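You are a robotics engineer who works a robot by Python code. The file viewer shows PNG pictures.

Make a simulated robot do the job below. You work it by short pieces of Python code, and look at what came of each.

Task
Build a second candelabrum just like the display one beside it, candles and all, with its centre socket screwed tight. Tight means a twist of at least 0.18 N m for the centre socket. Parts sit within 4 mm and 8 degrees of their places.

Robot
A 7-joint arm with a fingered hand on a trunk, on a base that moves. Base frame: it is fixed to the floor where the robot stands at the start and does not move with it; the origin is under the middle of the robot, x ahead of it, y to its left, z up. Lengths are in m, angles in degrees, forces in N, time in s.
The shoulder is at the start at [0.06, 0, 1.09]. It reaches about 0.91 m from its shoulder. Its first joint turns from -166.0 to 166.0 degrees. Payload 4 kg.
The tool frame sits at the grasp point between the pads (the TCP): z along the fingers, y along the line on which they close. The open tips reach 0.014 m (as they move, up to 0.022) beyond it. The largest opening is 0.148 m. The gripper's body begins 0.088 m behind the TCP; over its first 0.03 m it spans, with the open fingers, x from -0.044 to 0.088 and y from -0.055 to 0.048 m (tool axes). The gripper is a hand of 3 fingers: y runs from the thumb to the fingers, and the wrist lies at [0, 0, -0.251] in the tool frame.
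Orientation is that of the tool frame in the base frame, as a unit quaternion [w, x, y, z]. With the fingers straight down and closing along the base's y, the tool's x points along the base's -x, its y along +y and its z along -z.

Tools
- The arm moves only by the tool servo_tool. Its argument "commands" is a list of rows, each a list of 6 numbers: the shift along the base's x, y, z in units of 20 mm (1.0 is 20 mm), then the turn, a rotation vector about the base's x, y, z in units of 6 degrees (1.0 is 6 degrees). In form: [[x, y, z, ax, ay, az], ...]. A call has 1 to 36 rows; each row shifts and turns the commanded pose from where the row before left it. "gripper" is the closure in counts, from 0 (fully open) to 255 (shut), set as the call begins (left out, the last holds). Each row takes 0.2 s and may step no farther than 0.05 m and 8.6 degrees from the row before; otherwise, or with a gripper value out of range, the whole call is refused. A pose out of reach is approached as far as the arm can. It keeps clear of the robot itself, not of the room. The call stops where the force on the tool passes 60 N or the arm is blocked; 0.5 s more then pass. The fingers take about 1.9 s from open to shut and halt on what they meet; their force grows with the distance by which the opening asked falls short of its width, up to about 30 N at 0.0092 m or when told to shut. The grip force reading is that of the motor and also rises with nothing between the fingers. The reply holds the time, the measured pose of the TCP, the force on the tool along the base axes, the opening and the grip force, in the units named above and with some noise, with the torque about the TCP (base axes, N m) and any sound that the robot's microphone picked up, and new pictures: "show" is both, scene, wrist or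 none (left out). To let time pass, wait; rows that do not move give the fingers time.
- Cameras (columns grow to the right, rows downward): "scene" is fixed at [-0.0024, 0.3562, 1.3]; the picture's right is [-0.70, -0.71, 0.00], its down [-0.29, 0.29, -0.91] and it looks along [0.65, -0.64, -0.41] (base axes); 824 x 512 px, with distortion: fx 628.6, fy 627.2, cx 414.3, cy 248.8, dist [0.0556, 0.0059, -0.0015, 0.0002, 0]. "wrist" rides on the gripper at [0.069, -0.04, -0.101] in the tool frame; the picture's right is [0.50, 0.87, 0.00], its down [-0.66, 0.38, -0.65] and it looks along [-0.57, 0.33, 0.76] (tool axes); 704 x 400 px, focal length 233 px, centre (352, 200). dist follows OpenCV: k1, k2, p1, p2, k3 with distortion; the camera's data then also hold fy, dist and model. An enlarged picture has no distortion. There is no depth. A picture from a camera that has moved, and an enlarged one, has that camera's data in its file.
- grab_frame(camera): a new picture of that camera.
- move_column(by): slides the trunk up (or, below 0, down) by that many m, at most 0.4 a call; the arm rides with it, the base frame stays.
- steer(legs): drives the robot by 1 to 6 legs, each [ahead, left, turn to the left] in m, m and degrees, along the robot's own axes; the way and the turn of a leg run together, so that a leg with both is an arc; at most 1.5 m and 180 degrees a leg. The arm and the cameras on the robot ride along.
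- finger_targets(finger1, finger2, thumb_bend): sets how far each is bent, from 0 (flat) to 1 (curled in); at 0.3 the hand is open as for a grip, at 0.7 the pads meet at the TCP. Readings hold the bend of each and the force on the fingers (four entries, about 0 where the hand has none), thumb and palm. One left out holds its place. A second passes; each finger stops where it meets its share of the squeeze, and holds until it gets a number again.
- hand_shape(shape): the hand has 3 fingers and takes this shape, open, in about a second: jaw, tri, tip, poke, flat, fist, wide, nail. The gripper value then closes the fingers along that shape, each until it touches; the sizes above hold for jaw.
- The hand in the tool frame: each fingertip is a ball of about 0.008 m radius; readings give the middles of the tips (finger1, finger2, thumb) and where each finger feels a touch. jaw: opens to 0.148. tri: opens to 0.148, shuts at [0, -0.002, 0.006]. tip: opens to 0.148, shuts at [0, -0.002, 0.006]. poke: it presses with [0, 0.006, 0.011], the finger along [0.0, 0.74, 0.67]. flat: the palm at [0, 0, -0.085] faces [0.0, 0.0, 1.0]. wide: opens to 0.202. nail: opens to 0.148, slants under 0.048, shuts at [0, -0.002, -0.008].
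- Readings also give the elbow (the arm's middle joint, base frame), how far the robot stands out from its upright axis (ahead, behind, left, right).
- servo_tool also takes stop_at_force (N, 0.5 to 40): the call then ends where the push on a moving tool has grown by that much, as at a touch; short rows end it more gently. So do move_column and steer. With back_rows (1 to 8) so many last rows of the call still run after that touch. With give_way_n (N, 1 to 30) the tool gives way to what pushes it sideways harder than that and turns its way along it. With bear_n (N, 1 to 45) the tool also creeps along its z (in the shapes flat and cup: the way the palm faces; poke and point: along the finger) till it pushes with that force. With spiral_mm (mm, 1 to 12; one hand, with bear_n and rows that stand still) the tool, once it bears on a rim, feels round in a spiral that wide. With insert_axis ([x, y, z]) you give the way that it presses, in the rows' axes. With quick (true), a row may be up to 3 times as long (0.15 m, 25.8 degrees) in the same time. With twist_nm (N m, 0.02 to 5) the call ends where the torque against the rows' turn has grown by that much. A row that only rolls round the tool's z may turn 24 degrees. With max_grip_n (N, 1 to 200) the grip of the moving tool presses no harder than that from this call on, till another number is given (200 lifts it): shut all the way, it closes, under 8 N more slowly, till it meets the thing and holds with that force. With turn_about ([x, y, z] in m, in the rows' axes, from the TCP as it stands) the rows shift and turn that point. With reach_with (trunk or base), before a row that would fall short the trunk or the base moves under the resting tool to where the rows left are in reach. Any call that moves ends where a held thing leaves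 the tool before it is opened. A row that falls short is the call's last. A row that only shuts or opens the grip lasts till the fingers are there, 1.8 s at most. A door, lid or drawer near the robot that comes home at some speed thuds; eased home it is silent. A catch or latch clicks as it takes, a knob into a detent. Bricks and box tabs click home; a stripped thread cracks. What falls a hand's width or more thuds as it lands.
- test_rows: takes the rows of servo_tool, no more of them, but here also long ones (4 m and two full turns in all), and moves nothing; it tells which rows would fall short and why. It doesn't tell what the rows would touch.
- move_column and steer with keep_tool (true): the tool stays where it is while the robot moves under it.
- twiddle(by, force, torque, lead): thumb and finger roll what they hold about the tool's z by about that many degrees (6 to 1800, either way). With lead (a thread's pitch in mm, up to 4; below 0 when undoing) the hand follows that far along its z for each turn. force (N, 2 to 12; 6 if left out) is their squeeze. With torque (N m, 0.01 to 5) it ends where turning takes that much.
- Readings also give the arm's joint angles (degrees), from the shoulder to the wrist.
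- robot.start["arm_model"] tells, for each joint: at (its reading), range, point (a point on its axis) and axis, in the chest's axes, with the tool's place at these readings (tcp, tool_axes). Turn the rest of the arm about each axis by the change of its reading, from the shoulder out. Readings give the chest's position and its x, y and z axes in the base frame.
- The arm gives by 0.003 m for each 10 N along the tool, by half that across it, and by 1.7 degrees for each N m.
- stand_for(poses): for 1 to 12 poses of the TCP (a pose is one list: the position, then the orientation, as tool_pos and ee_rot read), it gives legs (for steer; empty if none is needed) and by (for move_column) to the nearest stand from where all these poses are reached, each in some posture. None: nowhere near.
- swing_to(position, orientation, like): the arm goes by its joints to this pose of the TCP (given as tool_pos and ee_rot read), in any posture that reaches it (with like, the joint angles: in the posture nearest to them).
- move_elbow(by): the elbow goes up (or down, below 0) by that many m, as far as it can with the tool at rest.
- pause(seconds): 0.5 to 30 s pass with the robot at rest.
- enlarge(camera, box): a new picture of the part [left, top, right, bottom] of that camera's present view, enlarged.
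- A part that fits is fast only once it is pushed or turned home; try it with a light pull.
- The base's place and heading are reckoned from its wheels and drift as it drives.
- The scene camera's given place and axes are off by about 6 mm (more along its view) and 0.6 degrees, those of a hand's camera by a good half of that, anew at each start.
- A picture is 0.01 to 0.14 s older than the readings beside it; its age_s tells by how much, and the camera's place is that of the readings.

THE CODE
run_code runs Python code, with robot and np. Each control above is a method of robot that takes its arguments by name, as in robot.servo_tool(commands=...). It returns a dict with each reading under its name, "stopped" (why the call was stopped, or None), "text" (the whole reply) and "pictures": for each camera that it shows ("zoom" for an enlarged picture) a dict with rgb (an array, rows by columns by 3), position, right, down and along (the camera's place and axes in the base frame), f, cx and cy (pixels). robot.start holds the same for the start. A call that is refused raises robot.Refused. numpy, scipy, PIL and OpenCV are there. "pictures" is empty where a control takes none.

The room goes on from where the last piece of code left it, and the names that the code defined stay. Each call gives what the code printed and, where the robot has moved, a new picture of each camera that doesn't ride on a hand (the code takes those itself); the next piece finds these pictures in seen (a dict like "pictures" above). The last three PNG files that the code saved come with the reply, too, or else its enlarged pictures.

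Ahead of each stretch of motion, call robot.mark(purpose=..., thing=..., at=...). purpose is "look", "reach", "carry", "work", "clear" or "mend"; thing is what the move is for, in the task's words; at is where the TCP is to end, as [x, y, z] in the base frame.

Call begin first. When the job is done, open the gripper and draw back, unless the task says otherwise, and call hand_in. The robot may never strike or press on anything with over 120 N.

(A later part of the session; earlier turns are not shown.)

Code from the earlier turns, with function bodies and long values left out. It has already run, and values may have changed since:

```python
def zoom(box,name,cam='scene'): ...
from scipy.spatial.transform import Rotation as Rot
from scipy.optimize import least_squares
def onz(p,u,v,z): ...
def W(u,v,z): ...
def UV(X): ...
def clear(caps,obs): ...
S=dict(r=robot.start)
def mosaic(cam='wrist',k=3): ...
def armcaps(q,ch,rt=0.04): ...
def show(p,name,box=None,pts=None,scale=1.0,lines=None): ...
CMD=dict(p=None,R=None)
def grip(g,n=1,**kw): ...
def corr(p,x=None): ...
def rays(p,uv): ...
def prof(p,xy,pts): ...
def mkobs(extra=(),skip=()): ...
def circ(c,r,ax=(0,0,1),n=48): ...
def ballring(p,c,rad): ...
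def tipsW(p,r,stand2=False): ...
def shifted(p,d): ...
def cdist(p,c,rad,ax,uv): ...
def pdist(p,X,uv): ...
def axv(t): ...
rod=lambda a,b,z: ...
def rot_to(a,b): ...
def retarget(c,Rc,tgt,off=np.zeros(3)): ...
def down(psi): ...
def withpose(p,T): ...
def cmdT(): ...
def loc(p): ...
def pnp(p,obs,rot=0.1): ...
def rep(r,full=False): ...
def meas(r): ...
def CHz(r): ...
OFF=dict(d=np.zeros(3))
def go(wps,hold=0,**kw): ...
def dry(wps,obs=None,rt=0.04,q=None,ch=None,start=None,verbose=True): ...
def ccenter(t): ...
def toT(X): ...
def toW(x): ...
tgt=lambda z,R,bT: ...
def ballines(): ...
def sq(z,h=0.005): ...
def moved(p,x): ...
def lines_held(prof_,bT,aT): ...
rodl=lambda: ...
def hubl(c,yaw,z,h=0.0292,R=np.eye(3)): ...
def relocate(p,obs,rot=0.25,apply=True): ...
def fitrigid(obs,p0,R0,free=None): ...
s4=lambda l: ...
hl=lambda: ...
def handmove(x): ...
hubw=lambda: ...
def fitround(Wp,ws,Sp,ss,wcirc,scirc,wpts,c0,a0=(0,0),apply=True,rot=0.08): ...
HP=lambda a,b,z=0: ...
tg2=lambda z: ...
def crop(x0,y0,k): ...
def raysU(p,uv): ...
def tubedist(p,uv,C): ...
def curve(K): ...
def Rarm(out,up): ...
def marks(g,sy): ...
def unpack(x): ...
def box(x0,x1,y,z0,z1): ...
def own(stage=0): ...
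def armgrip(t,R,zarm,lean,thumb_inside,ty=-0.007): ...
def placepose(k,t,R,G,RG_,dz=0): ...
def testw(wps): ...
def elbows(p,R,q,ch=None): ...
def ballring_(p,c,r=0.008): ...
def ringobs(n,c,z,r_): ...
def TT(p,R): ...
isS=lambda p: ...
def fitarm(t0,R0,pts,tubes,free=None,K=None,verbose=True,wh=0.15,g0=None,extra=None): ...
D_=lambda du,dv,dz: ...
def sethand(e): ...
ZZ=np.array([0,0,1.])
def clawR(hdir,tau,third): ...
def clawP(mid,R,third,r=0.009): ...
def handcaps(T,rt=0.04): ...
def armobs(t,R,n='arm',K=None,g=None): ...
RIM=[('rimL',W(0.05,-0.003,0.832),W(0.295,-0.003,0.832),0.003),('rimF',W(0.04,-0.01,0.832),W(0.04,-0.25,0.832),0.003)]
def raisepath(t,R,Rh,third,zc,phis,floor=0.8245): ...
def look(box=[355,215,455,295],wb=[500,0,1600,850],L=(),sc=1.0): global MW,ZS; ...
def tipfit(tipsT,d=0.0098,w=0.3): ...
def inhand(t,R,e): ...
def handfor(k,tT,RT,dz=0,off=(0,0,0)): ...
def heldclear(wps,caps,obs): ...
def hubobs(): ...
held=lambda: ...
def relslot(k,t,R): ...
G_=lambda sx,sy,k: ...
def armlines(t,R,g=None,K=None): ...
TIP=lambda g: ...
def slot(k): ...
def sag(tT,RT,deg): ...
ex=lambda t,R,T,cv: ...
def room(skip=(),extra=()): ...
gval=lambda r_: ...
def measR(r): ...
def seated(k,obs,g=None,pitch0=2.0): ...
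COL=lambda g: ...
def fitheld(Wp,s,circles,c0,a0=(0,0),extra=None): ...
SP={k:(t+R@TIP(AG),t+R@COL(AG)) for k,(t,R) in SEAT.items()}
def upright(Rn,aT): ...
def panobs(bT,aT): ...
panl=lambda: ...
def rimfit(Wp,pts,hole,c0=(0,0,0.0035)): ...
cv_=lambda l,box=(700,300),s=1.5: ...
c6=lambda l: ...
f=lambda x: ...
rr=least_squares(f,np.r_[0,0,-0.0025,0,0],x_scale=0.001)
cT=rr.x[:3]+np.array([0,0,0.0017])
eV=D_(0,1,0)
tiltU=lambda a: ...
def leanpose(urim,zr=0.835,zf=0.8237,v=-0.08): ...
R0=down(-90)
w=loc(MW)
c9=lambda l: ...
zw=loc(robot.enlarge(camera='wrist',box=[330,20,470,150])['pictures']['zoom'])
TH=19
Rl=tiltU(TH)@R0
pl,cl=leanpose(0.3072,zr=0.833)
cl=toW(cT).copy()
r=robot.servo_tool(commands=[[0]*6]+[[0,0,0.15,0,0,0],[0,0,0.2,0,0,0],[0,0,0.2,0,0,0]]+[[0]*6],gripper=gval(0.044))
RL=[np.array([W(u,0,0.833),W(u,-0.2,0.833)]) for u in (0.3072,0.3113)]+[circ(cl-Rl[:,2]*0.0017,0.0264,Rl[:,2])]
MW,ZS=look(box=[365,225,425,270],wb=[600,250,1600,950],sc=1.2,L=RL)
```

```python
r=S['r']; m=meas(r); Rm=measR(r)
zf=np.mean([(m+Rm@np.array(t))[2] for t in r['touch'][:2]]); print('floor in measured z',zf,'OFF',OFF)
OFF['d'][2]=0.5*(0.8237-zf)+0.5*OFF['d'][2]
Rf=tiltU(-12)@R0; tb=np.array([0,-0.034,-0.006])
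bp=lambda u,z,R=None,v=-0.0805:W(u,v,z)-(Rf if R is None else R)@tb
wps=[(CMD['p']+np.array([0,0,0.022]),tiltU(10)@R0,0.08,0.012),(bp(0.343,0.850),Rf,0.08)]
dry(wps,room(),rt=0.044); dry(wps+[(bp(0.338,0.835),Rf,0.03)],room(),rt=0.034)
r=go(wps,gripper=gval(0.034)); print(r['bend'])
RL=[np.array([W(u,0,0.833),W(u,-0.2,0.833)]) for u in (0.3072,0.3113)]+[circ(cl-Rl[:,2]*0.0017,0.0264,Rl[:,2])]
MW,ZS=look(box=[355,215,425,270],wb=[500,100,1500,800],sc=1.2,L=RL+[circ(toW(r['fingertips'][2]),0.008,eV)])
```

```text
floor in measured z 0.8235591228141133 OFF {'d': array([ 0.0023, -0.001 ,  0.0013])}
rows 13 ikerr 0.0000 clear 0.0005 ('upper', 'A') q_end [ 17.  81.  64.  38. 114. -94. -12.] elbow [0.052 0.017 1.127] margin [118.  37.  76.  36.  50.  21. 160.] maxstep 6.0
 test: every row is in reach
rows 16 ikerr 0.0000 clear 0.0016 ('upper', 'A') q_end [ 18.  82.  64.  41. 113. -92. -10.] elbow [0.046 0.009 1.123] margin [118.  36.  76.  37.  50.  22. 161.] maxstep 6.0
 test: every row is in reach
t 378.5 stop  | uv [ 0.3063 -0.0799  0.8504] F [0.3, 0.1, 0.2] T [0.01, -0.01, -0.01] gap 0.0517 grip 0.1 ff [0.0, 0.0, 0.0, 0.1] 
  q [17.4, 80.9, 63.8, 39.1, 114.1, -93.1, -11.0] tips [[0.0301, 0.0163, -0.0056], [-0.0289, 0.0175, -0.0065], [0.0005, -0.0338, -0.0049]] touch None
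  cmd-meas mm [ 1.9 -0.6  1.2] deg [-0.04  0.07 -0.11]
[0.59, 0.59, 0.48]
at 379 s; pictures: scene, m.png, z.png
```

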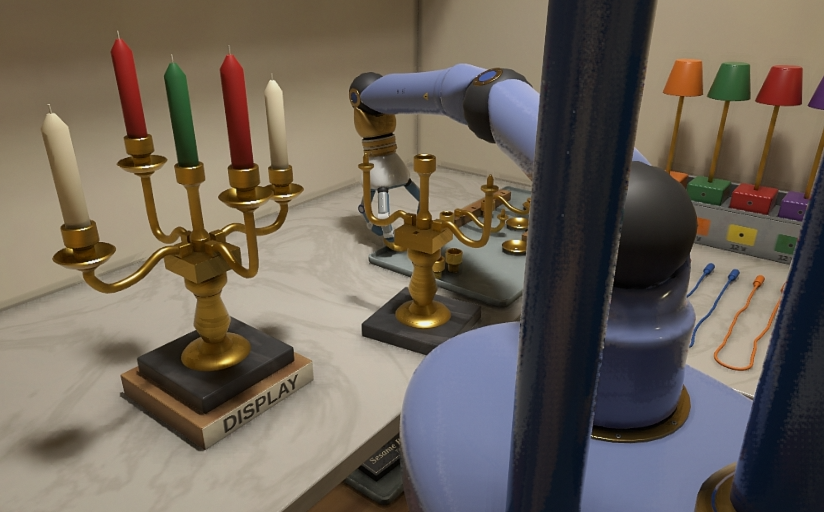

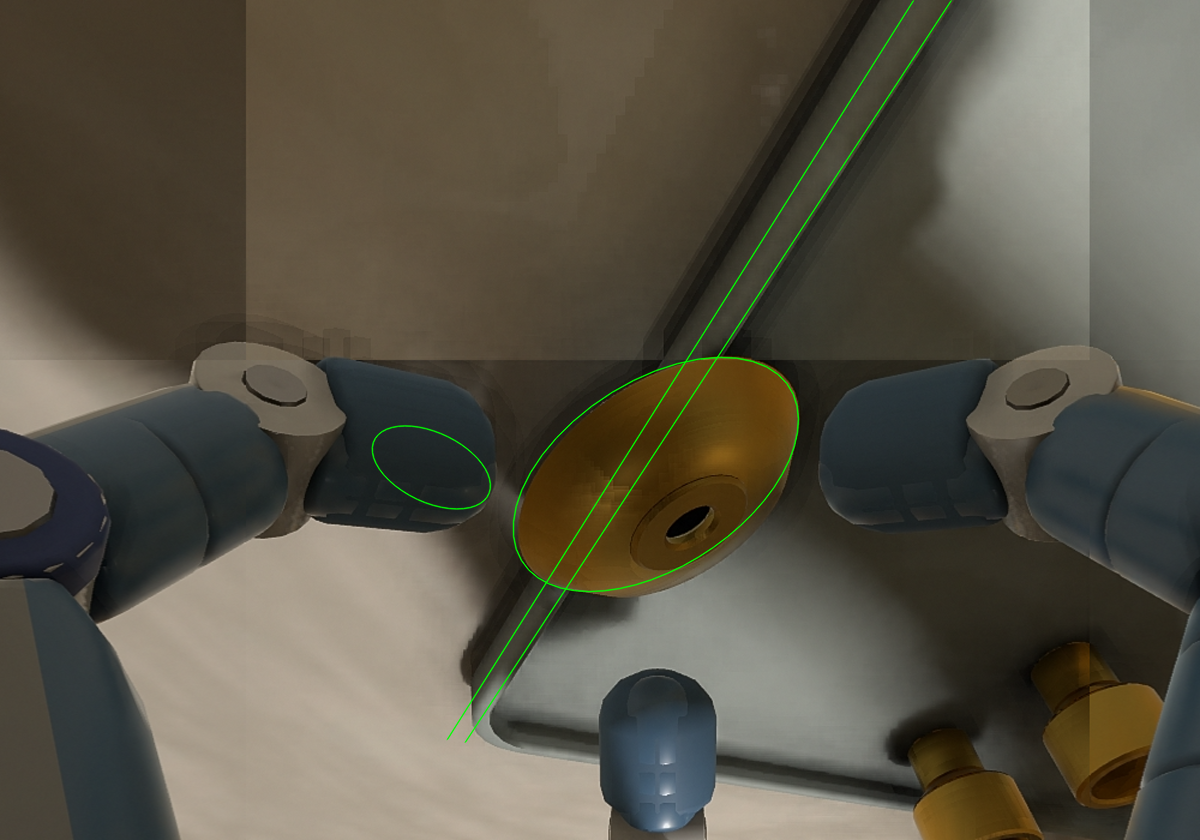

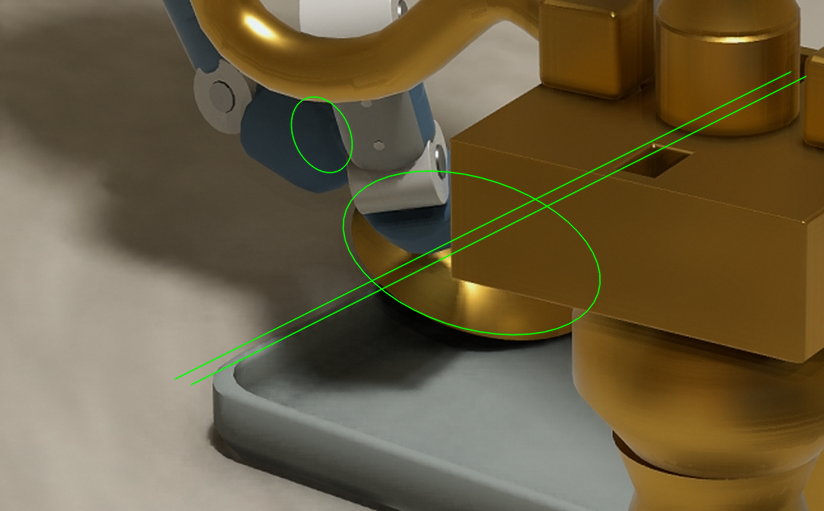

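```python
Z=corr(zoom([440,130,540,250],'z.png')); show(Z,'z.png',lines=[circ(SP[2][1],0.0111),np.array([SP[2][1],SP[2][0]])],scale=1.5)
q=np.array(S['r']['joint angles']); print(clear(armcaps(q,CHz(S['r']),0.034),room()), UV(np.array(S['r']['elbow'])))
tb=np.array([0,-0.034,-0.0055])
P0=np.array([0.2801,0.8237])
pa=[(0.339,0.840),(0.335,0.832),(0.330,0.8303),(0.3218,0.8303)]
w1=[(bp(u,z),Rf,0.025,0.002) for u,z in pa]
dry(w1,room(),rt=0.034)
```

```text
(np.float64(0.0023), 'upper', 'A') [0.0465 0.0166 1.1287]
rows 7 ikerr 0.0000 clear 0.0018 ('upper', 'A') q_end [ 23.  80.  64.  50. 114. -89.  -7.] elbow [ 0.027 -0.008  1.133] margin [141.  37.  83.  37.  50.  22. 161.] maxstep 2.0
 test: every row is in reach
at 379 s; pictures: scene, z.png
```

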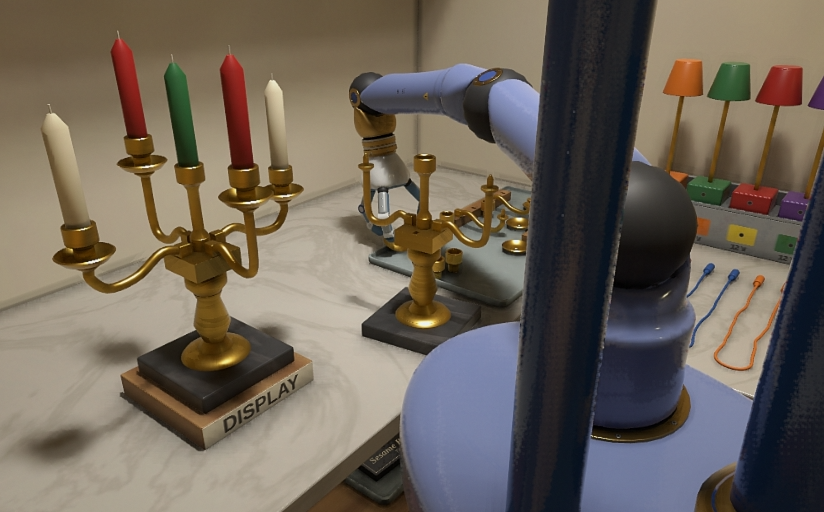

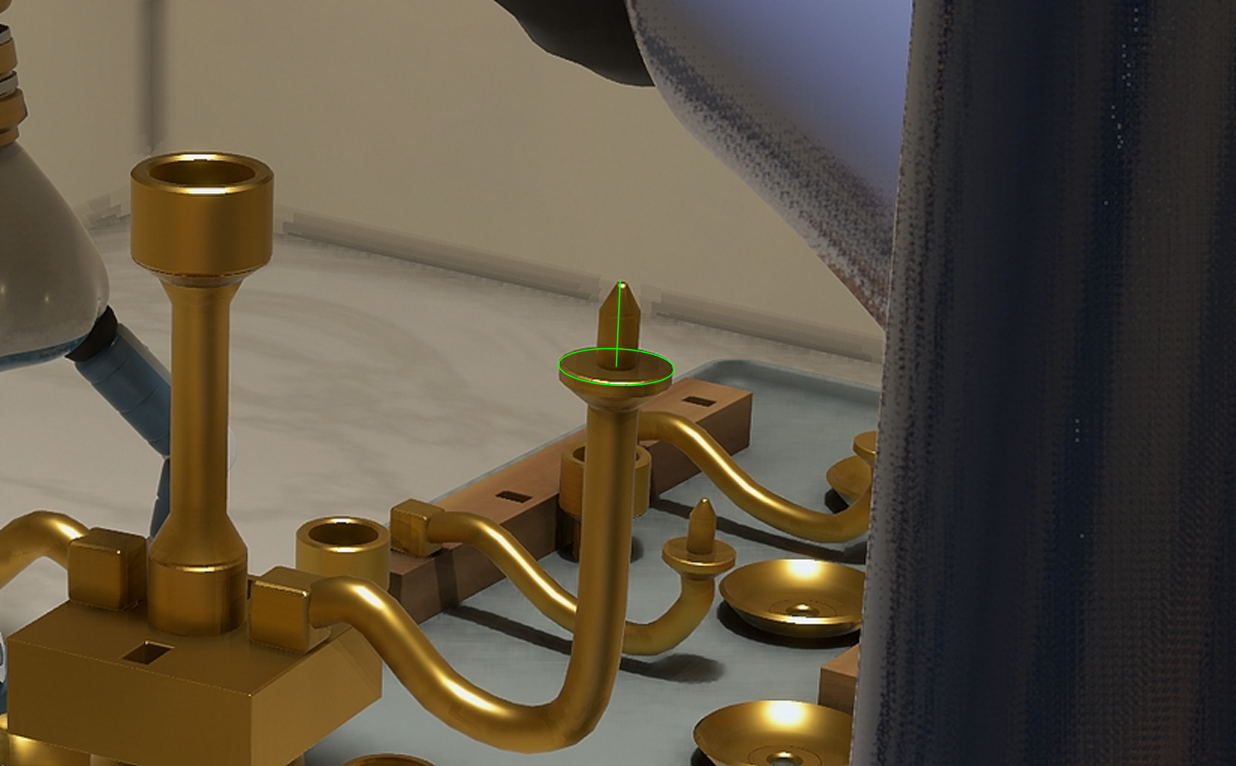

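```python
pa=[(0.3395,0.840),(0.336,0.8325),(0.331,0.8303),(0.3212,0.8303)]
w1=[(bp(u,z),Rf,0.025,0.002) for u,z in pa]
r=go(w1,stop_at_force=3.0); print(r['force'])
MW,ZS=look(box=[360,222,420,267],wb=[600,250,1500,800],sc=1.4,L=RL+[circ(toW(r['fingertips'][2]),0.008,eV)])
```

```text
t 380.3 stop  | uv [ 0.2846 -0.0795  0.8311] F [0.3, 0.6, -0.7] T [0.02, -0.03, 0.01] gap 0.0517 grip 0.0 ff [0.0, 0.0, 0.0, 0.0] 
  q [23.3, 79.8, 63.6, 50.8, 113.8, -88.7, -6.3] tips [[0.0301, 0.0163, -0.0056], [-0.0289, 0.0175, -0.0065], [0.0005, -0.0338, -0.0049]] touch None
  cmd-meas mm [ 1.2 -1.1  0.7] deg [-0.16 -0.01 -0.07]
[0.3, 0.6, -0.7]
at 380 s; pictures: scene, m.png, z.png
```

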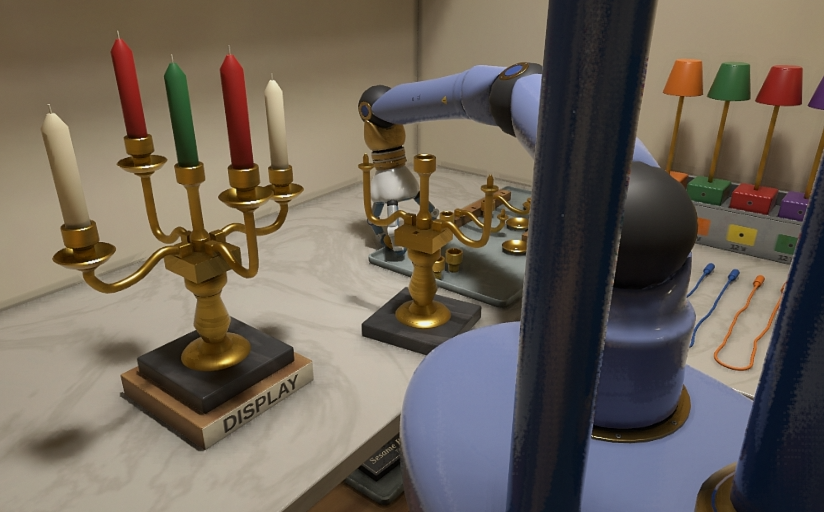

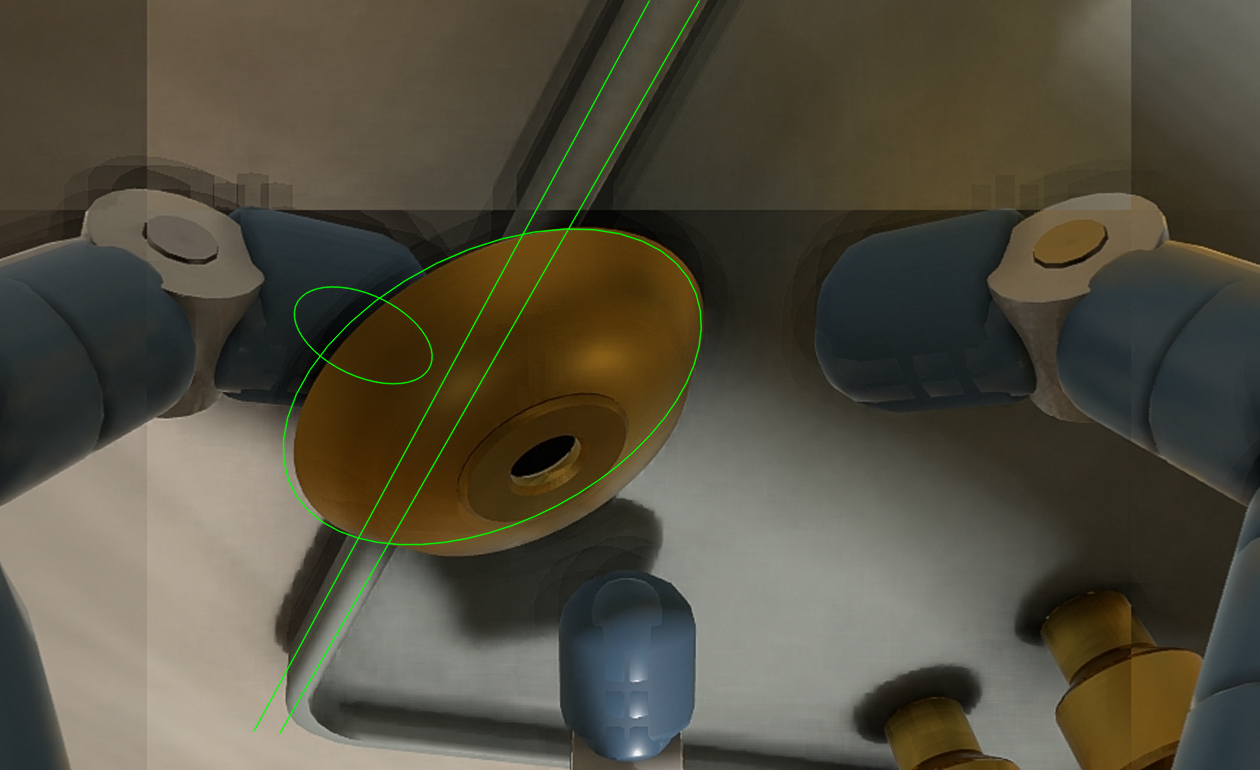

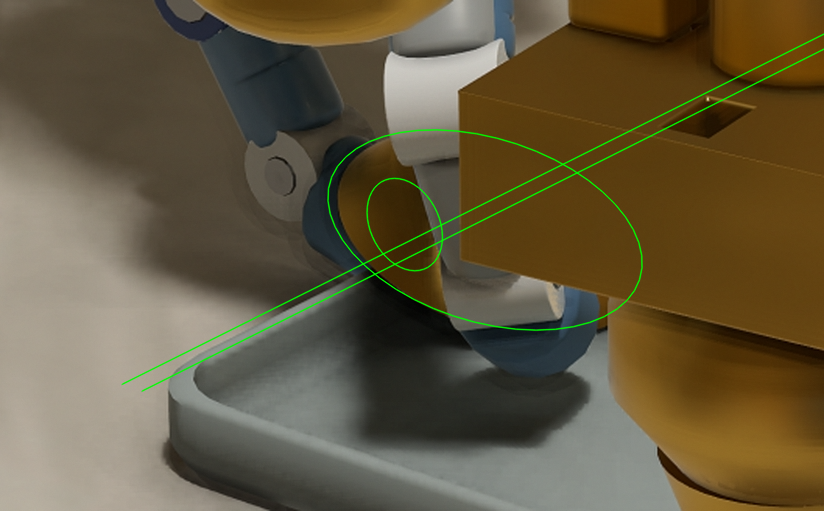

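```python
P0=np.array([0.279,0.8237])
rel=[(41.2,9.5),(40.3,13),(38.6,16.5),(36.5,19),(33,22.5)]+[(38.5*np.cos(a),38.5*np.sin(a)) for a in np.radians([45,57,69,81,93,103])]
w2=[(bp(P0[0]+a/1000,P0[1]+b_/1000),Rf,0.02 if i<5 else 0.035,0.001) for i,(a,b_) in enumerate(rel)]
dry(w2,room(),rt=0.034)
r=go(w2,hold=2); print(r['force'])
MW,ZS=look(box=[365,222,445,280],wb=[500,150,1600,900],sc=1.1)
```

```text
rows 12 ikerr 0.0000 clear 0.0235 ('upper', 'A') q_end [ 34.  73.  66.  69. 116. -87.  -1.] elbow [-0.028 -0.041  1.176] margin [130.  39.  81.  49.  48.  25. 165.] maxstep 2.0
 test: every row is in reach
t 383.2 stop  | uv [ 0.2337 -0.08    0.8623] F [-0.15, 0.01, 0.26] T [-0.02, -0.03, -0.01] gap 0.0517 grip 0.1 ff [0.1, 0.0, 0.0, 0.0] 
  q [34.3, 72.5, 65.4, 69.4, 115.7, -86.6, -0.8] tips [[0.0301, 0.0163, -0.0056], [-0.0289, 0.0175, -0.0065], [0.0005, -0.0338, -0.0049]] touch None
  cmd-meas mm [ 2.  -0.4  1.1] deg [-0.09 -0.04 -0.04]
[-0.1, 0.1, 0.5]
at 383 s; pictures: scene, m.png, z.png
```

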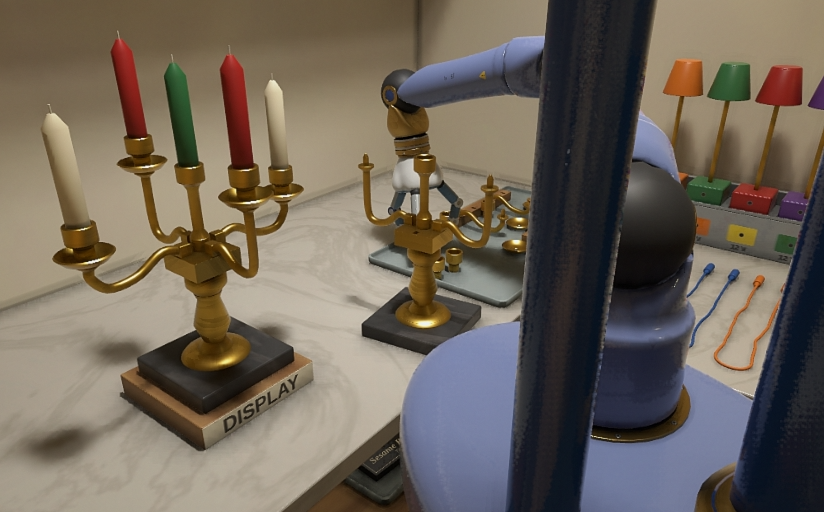

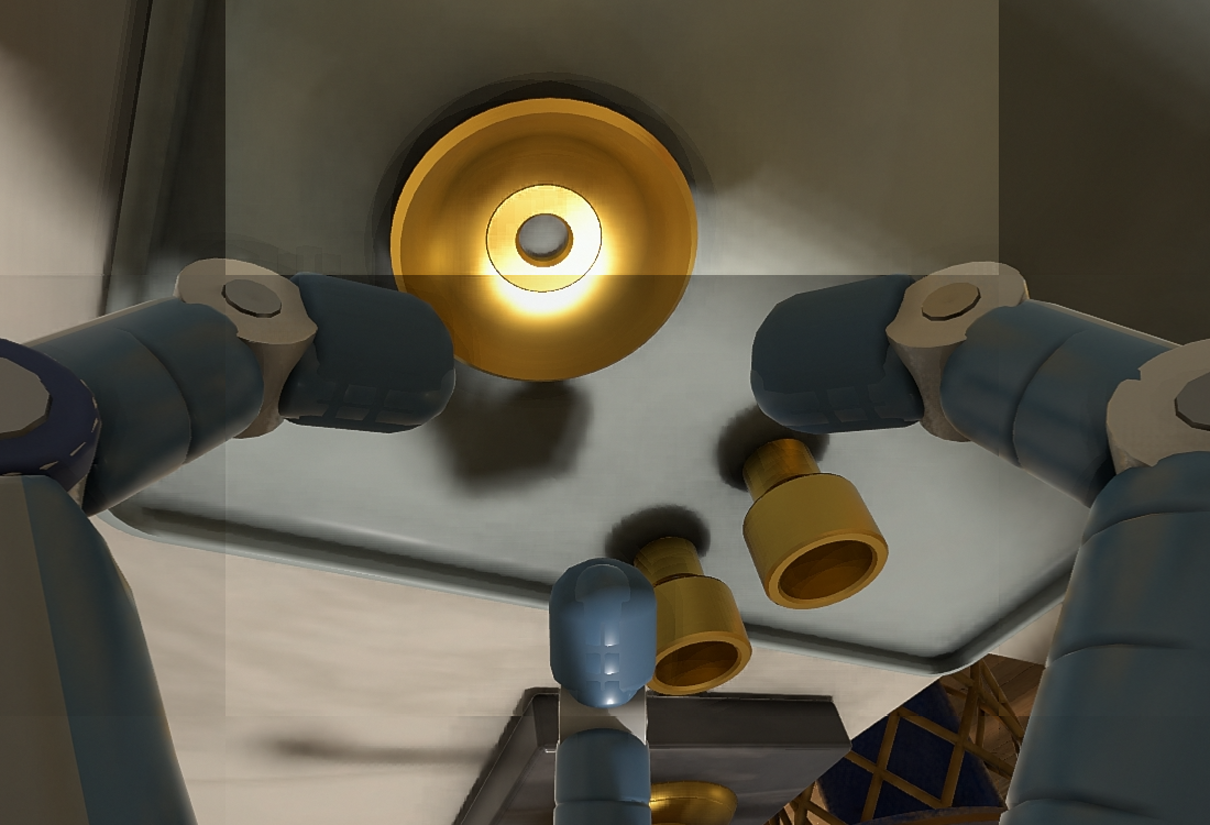

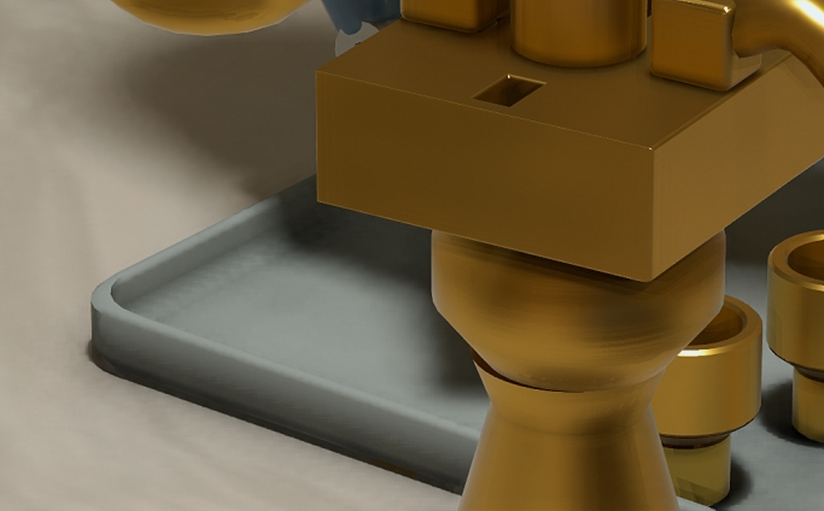

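```python
def fitpan(w,rim,ring,c0,zfix=None,k=0.3):
    def f(x):
        o=[cdist(w,x[:3],0.0264,ZZ,rim),cdist(w,x[:3]-ZZ*0.0058,0.0104,ZZ,ring)]
        if zfix: o.append([(x[2]-zfix)*k])
        return np.concatenate(o)*1000
    rr=least_squares(f,c0,x_scale=0.001); print('pan edge centre',UV(rr.x).round(4),rr.fun.round(1)); return rr.x
cx_=lambda l,s,b:np.array(l,float)/s+np.array(b[:2])
rim=cx_([(548,97),(470,116),(410,180),(391,240),(400,290),(480,371),(540,381),(610,366),(670,312),(697,235),(680,165),(620,113)],1.1,(500,150))
ring=cx_([(545,184),(486,238),(544,292),(602,236)],1.1,(500,150))
cP=fitpan(loc(MW),rim,ring,W(0.25,-0.09,0.8327))
def nailcaps(p,R,r_,zt):
    c=[]
    for n,d in (('f1',(0.866,0.5)),('f2',(-0.866,0.5)),('th',(0,-1))):
        P=lambda a,z:p+R@np.array([d[0]*a,d[1]*a,z]); t=P(r_,zt); j=P(r_+0.018,zt-0.007); m=P(r_+0.036,zt-0.032); k=P(0.042,-0.10)
        c+=[(n,j,t,0.009),(n+'m',m,j,0.0105),(n+'p',k,m,0.013)]
    return c
RIM+= [('rimB',W(0.309,-0.01,0.830),W(0.309,-0.5,0.830),0.003)]
for psi in range(-150,-50,10):
    print(psi,clear(nailcaps(np.r_[cP[:2],0.8287],down(psi),0.036,-0.004),room()+RIM))
```

```text
pan edge centre [ 0.2477 -0.094   0.8334] [ 0.   0.3 -0.4 -0.  -0.1  0.3  0.2  0.3 -0.3 -0.2  0.2 -0.1  0.1  0.1 -0.2 -0.1]
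-150 (np.float64(0.0089), 'f1p', 'sB')
-140 (np.float64(0.0147), 'thm', 'rimB')
-130 (np.float64(0.0086), 'thm', 'rimB')
-120 (np.float64(0.0039), 'thm', 'rimB')
-110 (np.float64(0.0008), 'thm', 'rimB')
-100 (np.float64(-0.0009), 'thm', 'rimB')
-90 (np.float64(-0.0014), 'thm', 'rimB')
-80 (np.float64(-0.0009), 'thm', 'rimB')
-70 (np.float64(0.0008), 'thm', 'rimB')
-60 (np.float64(-0.0037), 'f2p', 'sB')
at 383 s; pictures: none, as the robot has not moved
```

```python
Rg=down(-132)
hv=np.r_[cP[:2],0.845]
wps=[(hv+np.array([0,0,0.012]),Rg,0.1,0.008),(hv,Rg,0.05)]
dry(wps,room(),rt=0.045)
robot.mark(purpose='reach',thing='drip pan',at=[float(cP[0]),float(cP[1]),0.8287])
r=go(wps,gripper=gval(0.037)); print(r['bend'])
MW=mosaic(); show(loc(MW),'m.png',box=[600,250,1500,850],scale=1.4,lines=[circ(cP,0.0264)])
```

```text
rows 16 ikerr 0.0000 clear 0.0189 ('f2m', 'sA') q_end [ 40.  70.  63.  78. 117. -70.  41.] elbow [-0.061 -0.056  1.191] margin [123.  46.  82.  67.  46.  29. 131.] maxstep 3.0
 test: every row is in reach
t 386.9 stop  | uv [ 0.2473 -0.0929  0.8468] F [-0.3, -0.4, 0.0] T [0.01, 0.0, 0.0] gap 0.0568 grip 0.0 ff [0.0, 0.0, 0.0, 0.1] 
  q [40.6, 69.8, 63.5, 78.1, 116.9, -70.5, 41.1] tips [[0.0316, 0.0178, -0.0025], [-0.0318, 0.0192, -0.0028], [0.0002, -0.0362, -0.0021]] touch None
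  cmd-meas mm [ 1.4 -0.9 -1.6] deg [-0.02  0.23 -0.03]
[0.56, 0.56, 0.46]
at 387 s; pictures: scene, m.png
```

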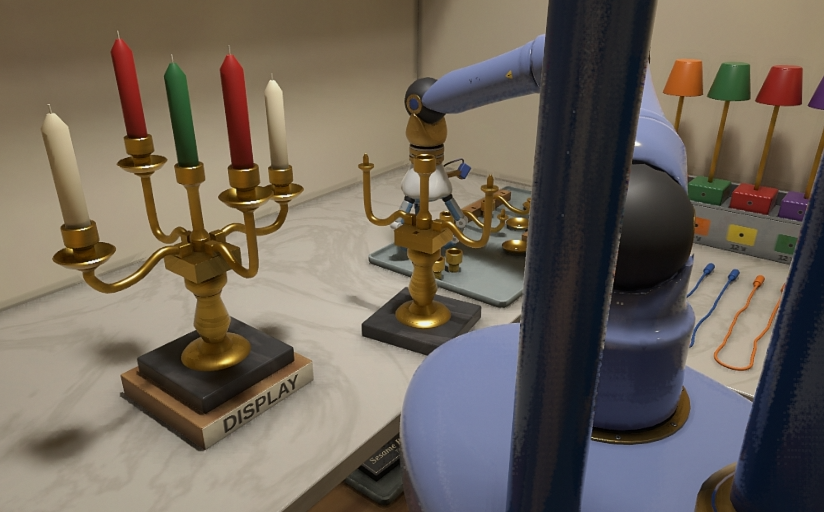

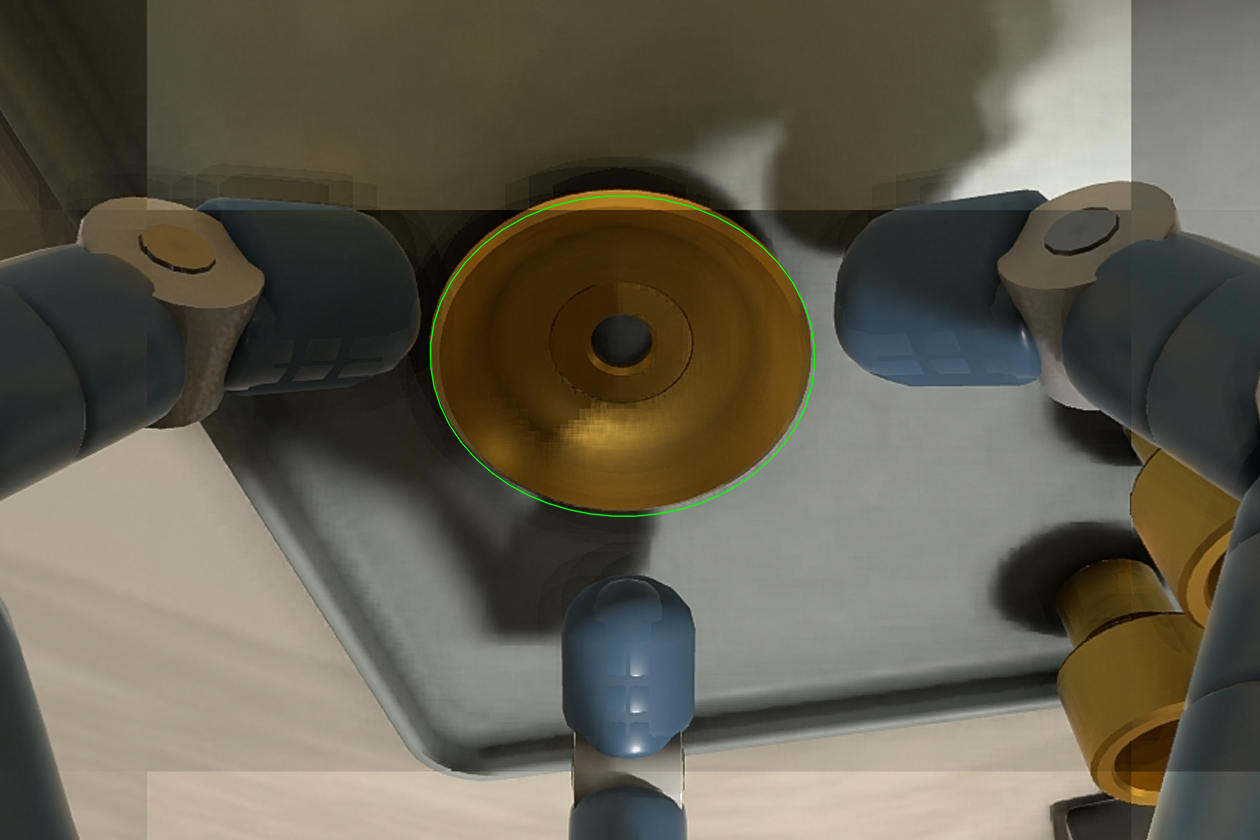

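```python
b=(600,250)
rim=cx_([(620,189),(540,203),(470,253),(431,345),(450,425),(520,487),(622,511),(720,489),(790,425),(813,350),(780,262),(700,203)],1.4,b)
ring=cx_([(621,282),(550,342),(621,402),(693,342)],1.4,b)
cP=fitpan(loc(MW),rim,ring,cP)
dz=0.8327-cP[2]; CMD['p'][2]+=dz; OFF['d'][2]+=dz; cP[2]=0.8327; print(dz,OFF)
r=go([(np.r_[cP[:2],0.8287],Rg,0.025)],hold=1); print(r['force'])
```

```text
pan edge centre [ 0.2479 -0.0944  0.8324] [ 0.   0.1 -0.3 -0.2  0.3  0.2  0.1  0.1 -0.1  0.1 -0.1  0.1  0.1 -0.1 -0.5 -0.2]
0.00026546387438997066 {'d': array([ 0.0016, -0.0008, -0.0001])}
t 388.0 stop  | uv [ 0.2474 -0.0952  0.8302] F [1.1, -0.1, 2.8] T [-0.07, -0.06, -0.02] gap 0.0568 grip 0.1 ff [0.0, 0.0, 1.6, 0.0] 
  q [40.2, 71.1, 62.4, 77.8, 115.9, -69.0, 41.3] tips [[0.0316, 0.0178, -0.0025], [-0.0318, 0.0192, -0.0028], [0.0001, -0.0372, -0.0026]] touch [None, None, [-0.0012, -0.0356, 0.0063]]
  cmd-meas mm [ 0.9  0.6 -1.8] deg [-0.01  0.21  0.01]
[1.1, -0.1, 2.8]
at 388 s; pictures: scene
```

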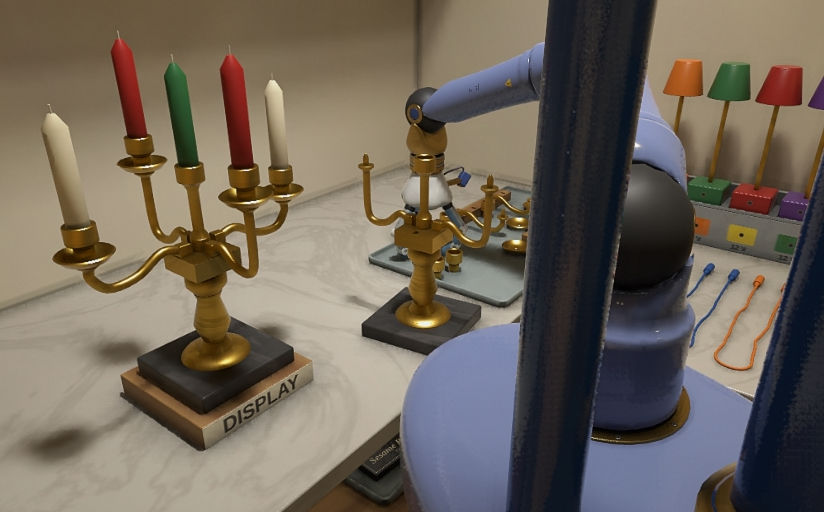

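```python
lev=lambda R,a=0.6:Rot.from_rotvec(np.radians(R@np.array([a,0,0]))).as_matrix()@R
r=go([(CMD['p']+np.array([0,0,-0.001]),lev(Rg),0.02)],hold=6,gripper=gval(0.024),max_grip_n=8); print(r['force'],r['bend'])
MW=mosaic(); show(withpose(MW,np.eye(4)),'m.png',box=[600,250,1500,850],scale=1.4,lines=[circ(np.array([0,0,-0.002]),0.0264)])
```

```text
t 389.7 stop  | uv [ 0.2458 -0.0934  0.8279] F [0.09, -0.25, 0.12] T [-0.02, 0.04, 0.01] gap 0.0301 grip 3.2 ff [0.0, 0.1, 0.1, 0.0] 
  q [40.4, 71.1, 62.1, 78.5, 115.4, -68.2, 41.8] tips [[0.0174, 0.0099, -0.01], [-0.0175, 0.0099, -0.0106], [0.0, -0.022, -0.0092]] touch None
  cmd-meas mm [ 1.4 -0.2 -0.4] deg [-0.08  0.33 -0.13]
[-0.6, 0.0, 0.3] [0.69, 0.7, 0.55]
at 390 s; pictures: scene, m.png
```

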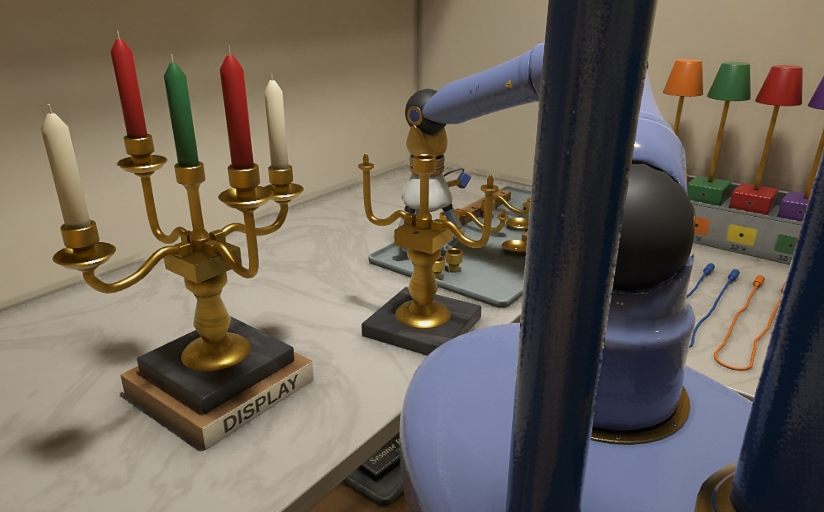

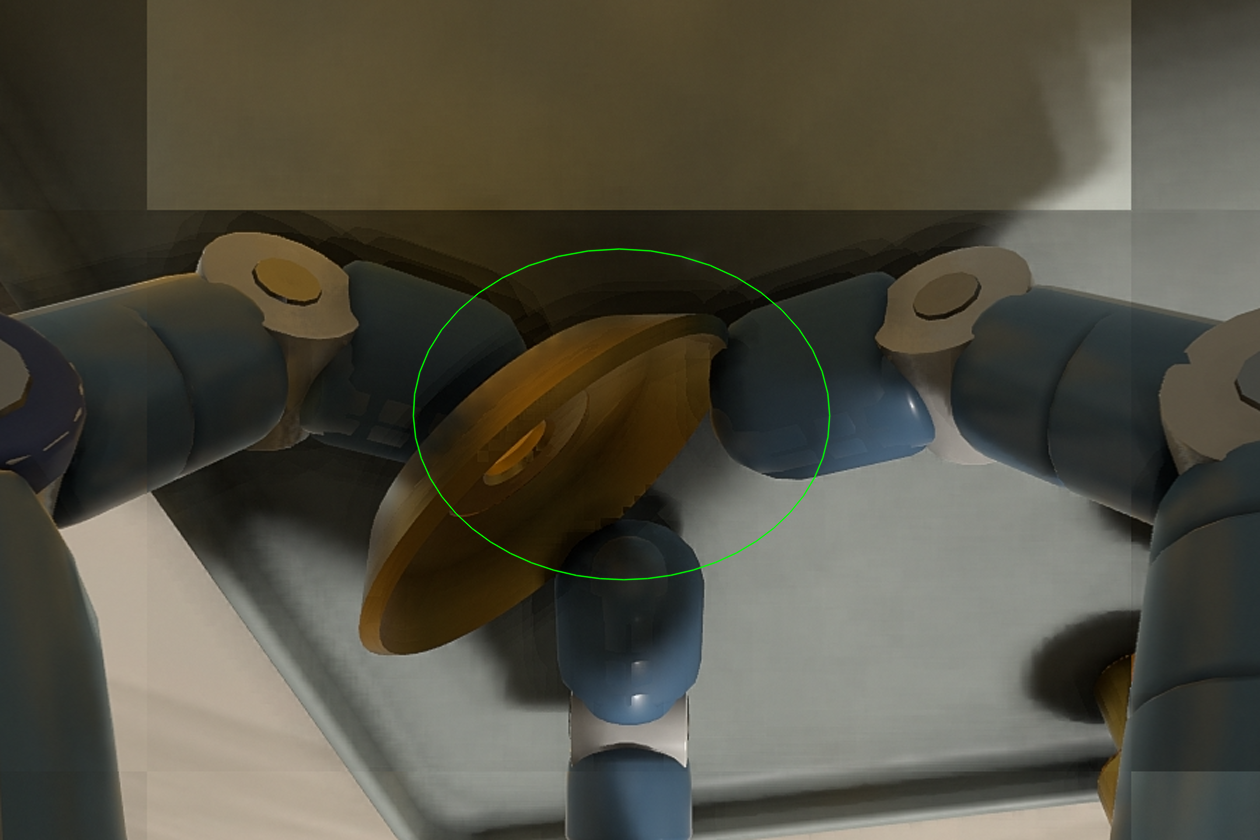

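```python
robot.mark(purpose='mend',thing='drip pan tilted between the fingers',at=[float(x) for x in CMD['p']+np.array([0,0,0.016])])
r=grip(gval(0.033),n=1); print(r['bend'])
MW=mosaic(); show(withpose(MW,np.eye(4)),'m.png',box=[600,250,1500,850],scale=1.4,lines=[circ(np.array([0,0,-0.0048]),0.0264)])
```

```text
t 390.6 stop  | uv [ 0.2458 -0.0934  0.828 ] F [0.07, 0.09, -0.03] T [-0.01, 0.02, -0.02] gap 0.0494 grip 0.1 ff [0.0, 0.1, 0.0, 0.0] 
  q [40.4, 71.1, 62.2, 78.5, 115.4, -68.2, 41.8] tips [[0.0282, 0.016, -0.0073], [-0.0296, 0.0171, -0.0069], [0.0001, -0.033, -0.0062]] touch None
[0.6, 0.6, 0.49]
at 391 s; pictures: scene, m.png
```

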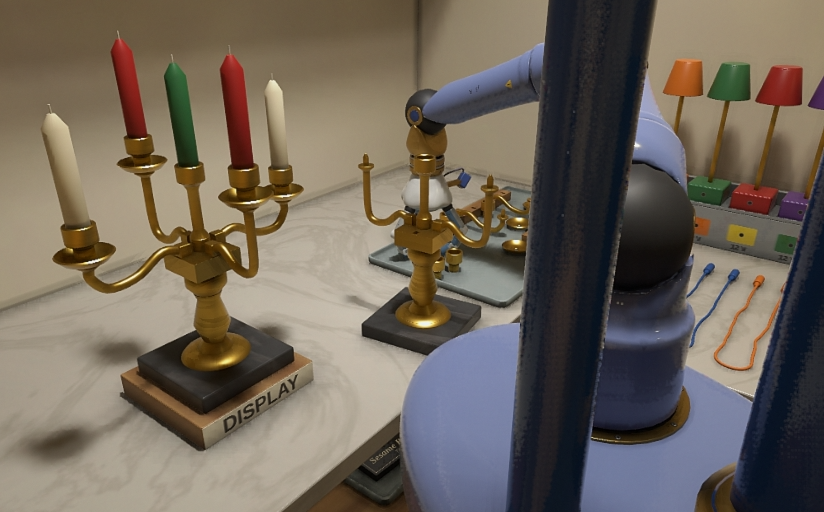

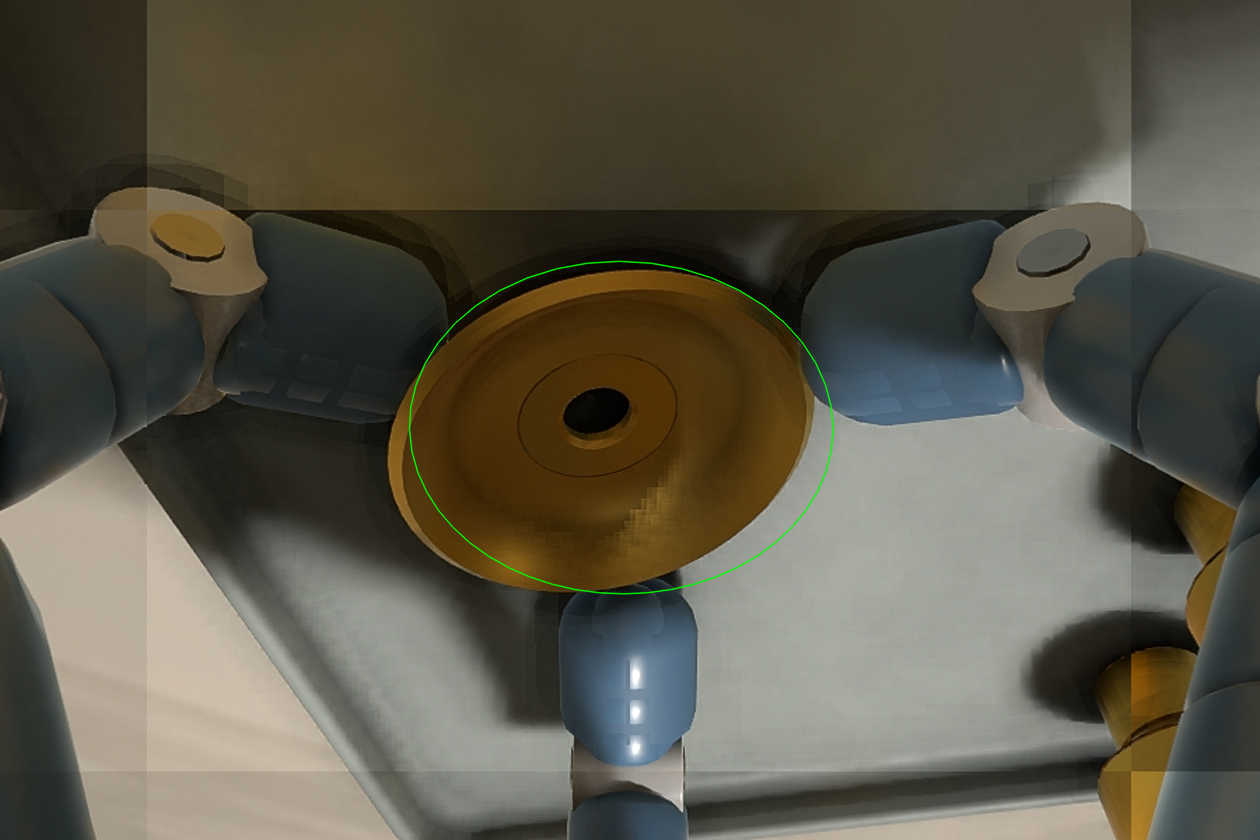

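```python
r=go([(CMD['p']+CMD['R']@np.array([0,-0.0025,0])+np.array([0,0,0.0045]),CMD['R'],0.015)],hold=3,gripper=gval(0.0375)); print(r['bend'])
MW=mosaic(); show(withpose(MW,np.eye(4)),'m.png',box=[600,250,1500,850],scale=1.4,lines=[circ(np.array([0,0,-0.001]),0.0264)])
```

```text
t 391.8 stop  | uv [ 0.2487 -0.0956  0.8332] F [-0.03, -0.34, 0.19] T [0.0, -0.01, -0.02] gap 0.0588 grip 0.0 ff [0.1, 0.0, 0.0, 0.0] 
  q [40.1, 70.9, 62.4, 77.9, 115.7, -68.8, 41.5] tips [[0.0326, 0.0187, -0.0023], [-0.0325, 0.0188, -0.001], [-0.0005, -0.0363, -0.0013]] touch None
  cmd-meas mm [ 1.2 -0.3 -0.8] deg [-0.09  0.32 -0.06]
[0.56, 0.56, 0.46]
at 392 s; pictures: scene, m.png
```

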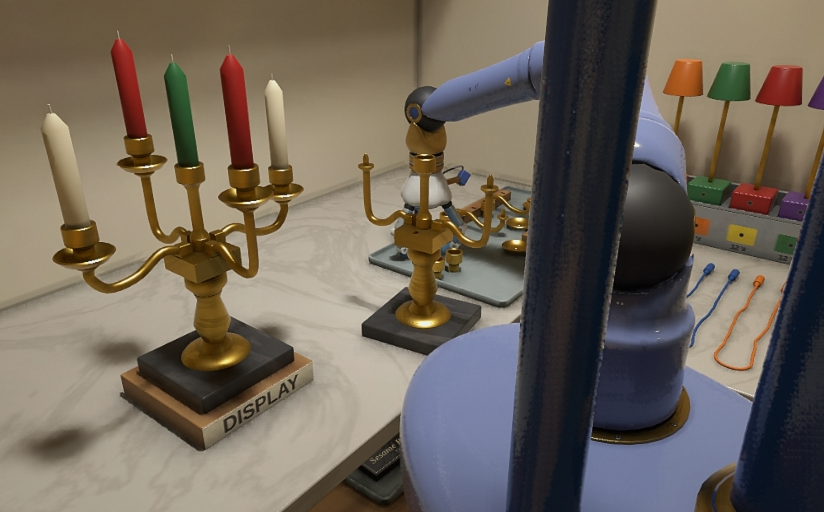

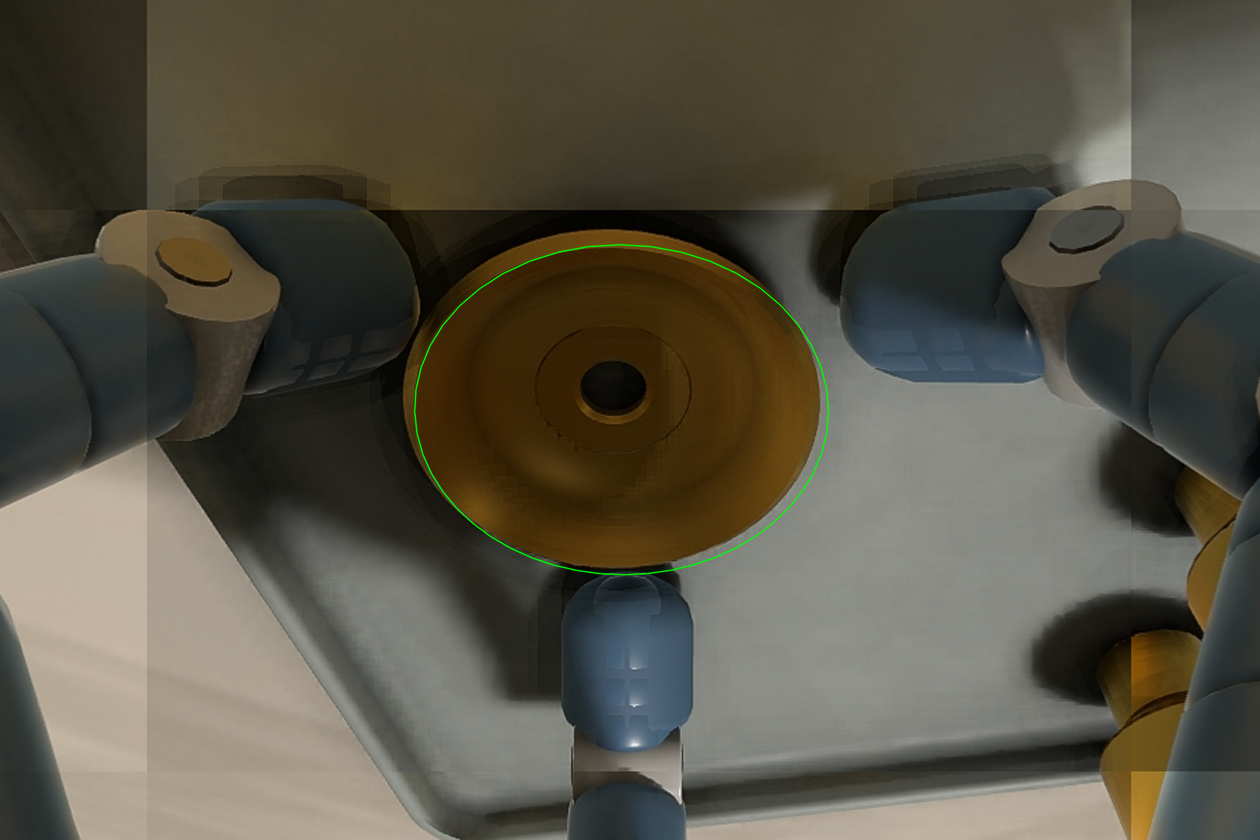

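```python
rim=cx_([(610,229),(530,242),(455,287),(403,390),(420,470),(500,545),(612,568),(720,545),(795,475),(820,395),(785,302),(700,243)],1.4,b)
ring=cx_([(612,326),(535,389),(613,452),(692,389)],1.4,b)
cP=fitpan(loc(MW),rim,ring,cP); print('tool',toT(cP), 'meas z',meas(S['r'])[2], 'CMD',CMD['p'][2])
zfl=CMD['p'][2]-(meas(S['r'])[2]-0.8242)
cP2=fitpan(loc(MW),rim,ring,cP,zfix=zfl+0.009,k=5); print('tool',toT(cP2))
# the flipped pan's own height from its earlier pictures
print(rr.x)
```

```text
pan edge centre [ 0.2505 -0.0984  0.8336] [-0.1 -0.2 -0.5 -0.1  0.4  0.6  0.1  0.  -0.6 -0.1  0.3  0.4  0.1 -0.2 -0.6  0. ]
tool [ 0.0012 -0.0021 -0.0014] meas z 0.833075510105262 CMD 0.8322261794602905
pan edge centre [ 0.2507 -0.0977  0.8324] [ 0.1 -0.1 -0.2  0.2  0.8  1.   0.4  0.4 -0.2  0.2  0.5  0.5  0.1 -0.  -0.4  0.1  0.2]
tool [ 0.0005 -0.0018 -0.0001]
[-0.0001  0.0005 -0.0017 -0.0134 -0.0021]
at 392 s; pictures: none, as the robot has not moved
```

```python
robot.mark(purpose='reach',thing='drip pan',at=[float(x) for x in CMD['p']])
r=go([(CMD['p']+CMD['R']@np.array([0.0009,-0.0024,0.0014]),CMD['R'],0.015)],hold=2,gripper=gval(0.0345)); print(r['bend'])
MW=mosaic(); show(withpose(MW,np.eye(4)),'m.png',box=[600,250,1500,850],scale=1.4,lines=[circ(np.array([-0.0001,0.0005,-0.0024]),0.0264)])
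```

```text
t 392.9 stop  | uv [ 0.2497 -0.0985  0.8311] F [0.05, 0.26, 0.03] T [-0.01, 0.0, 0.02] gap 0.0532 grip 4.9 ff [1.6, 1.7, 1.4, 0.0] 
  q [39.9, 71.2, 62.2, 77.0, 115.7, -68.9, 40.9] tips [[0.0267, 0.0151, -0.0062], [-0.0271, 0.0152, -0.006], [-0.0003, -0.033, -0.0041]] touch [[0.0225, 0.0129, -0.0021], [-0.0225, 0.0129, -0.0027], [-0.0005, -0.0254, -0.0016]]
  cmd-meas mm [ 1.1  0.4 -0.7] deg [-0.18  0.3   0.04]
[0.6, 0.6, 0.49]
at 393 s; pictures: scene, m.png
```

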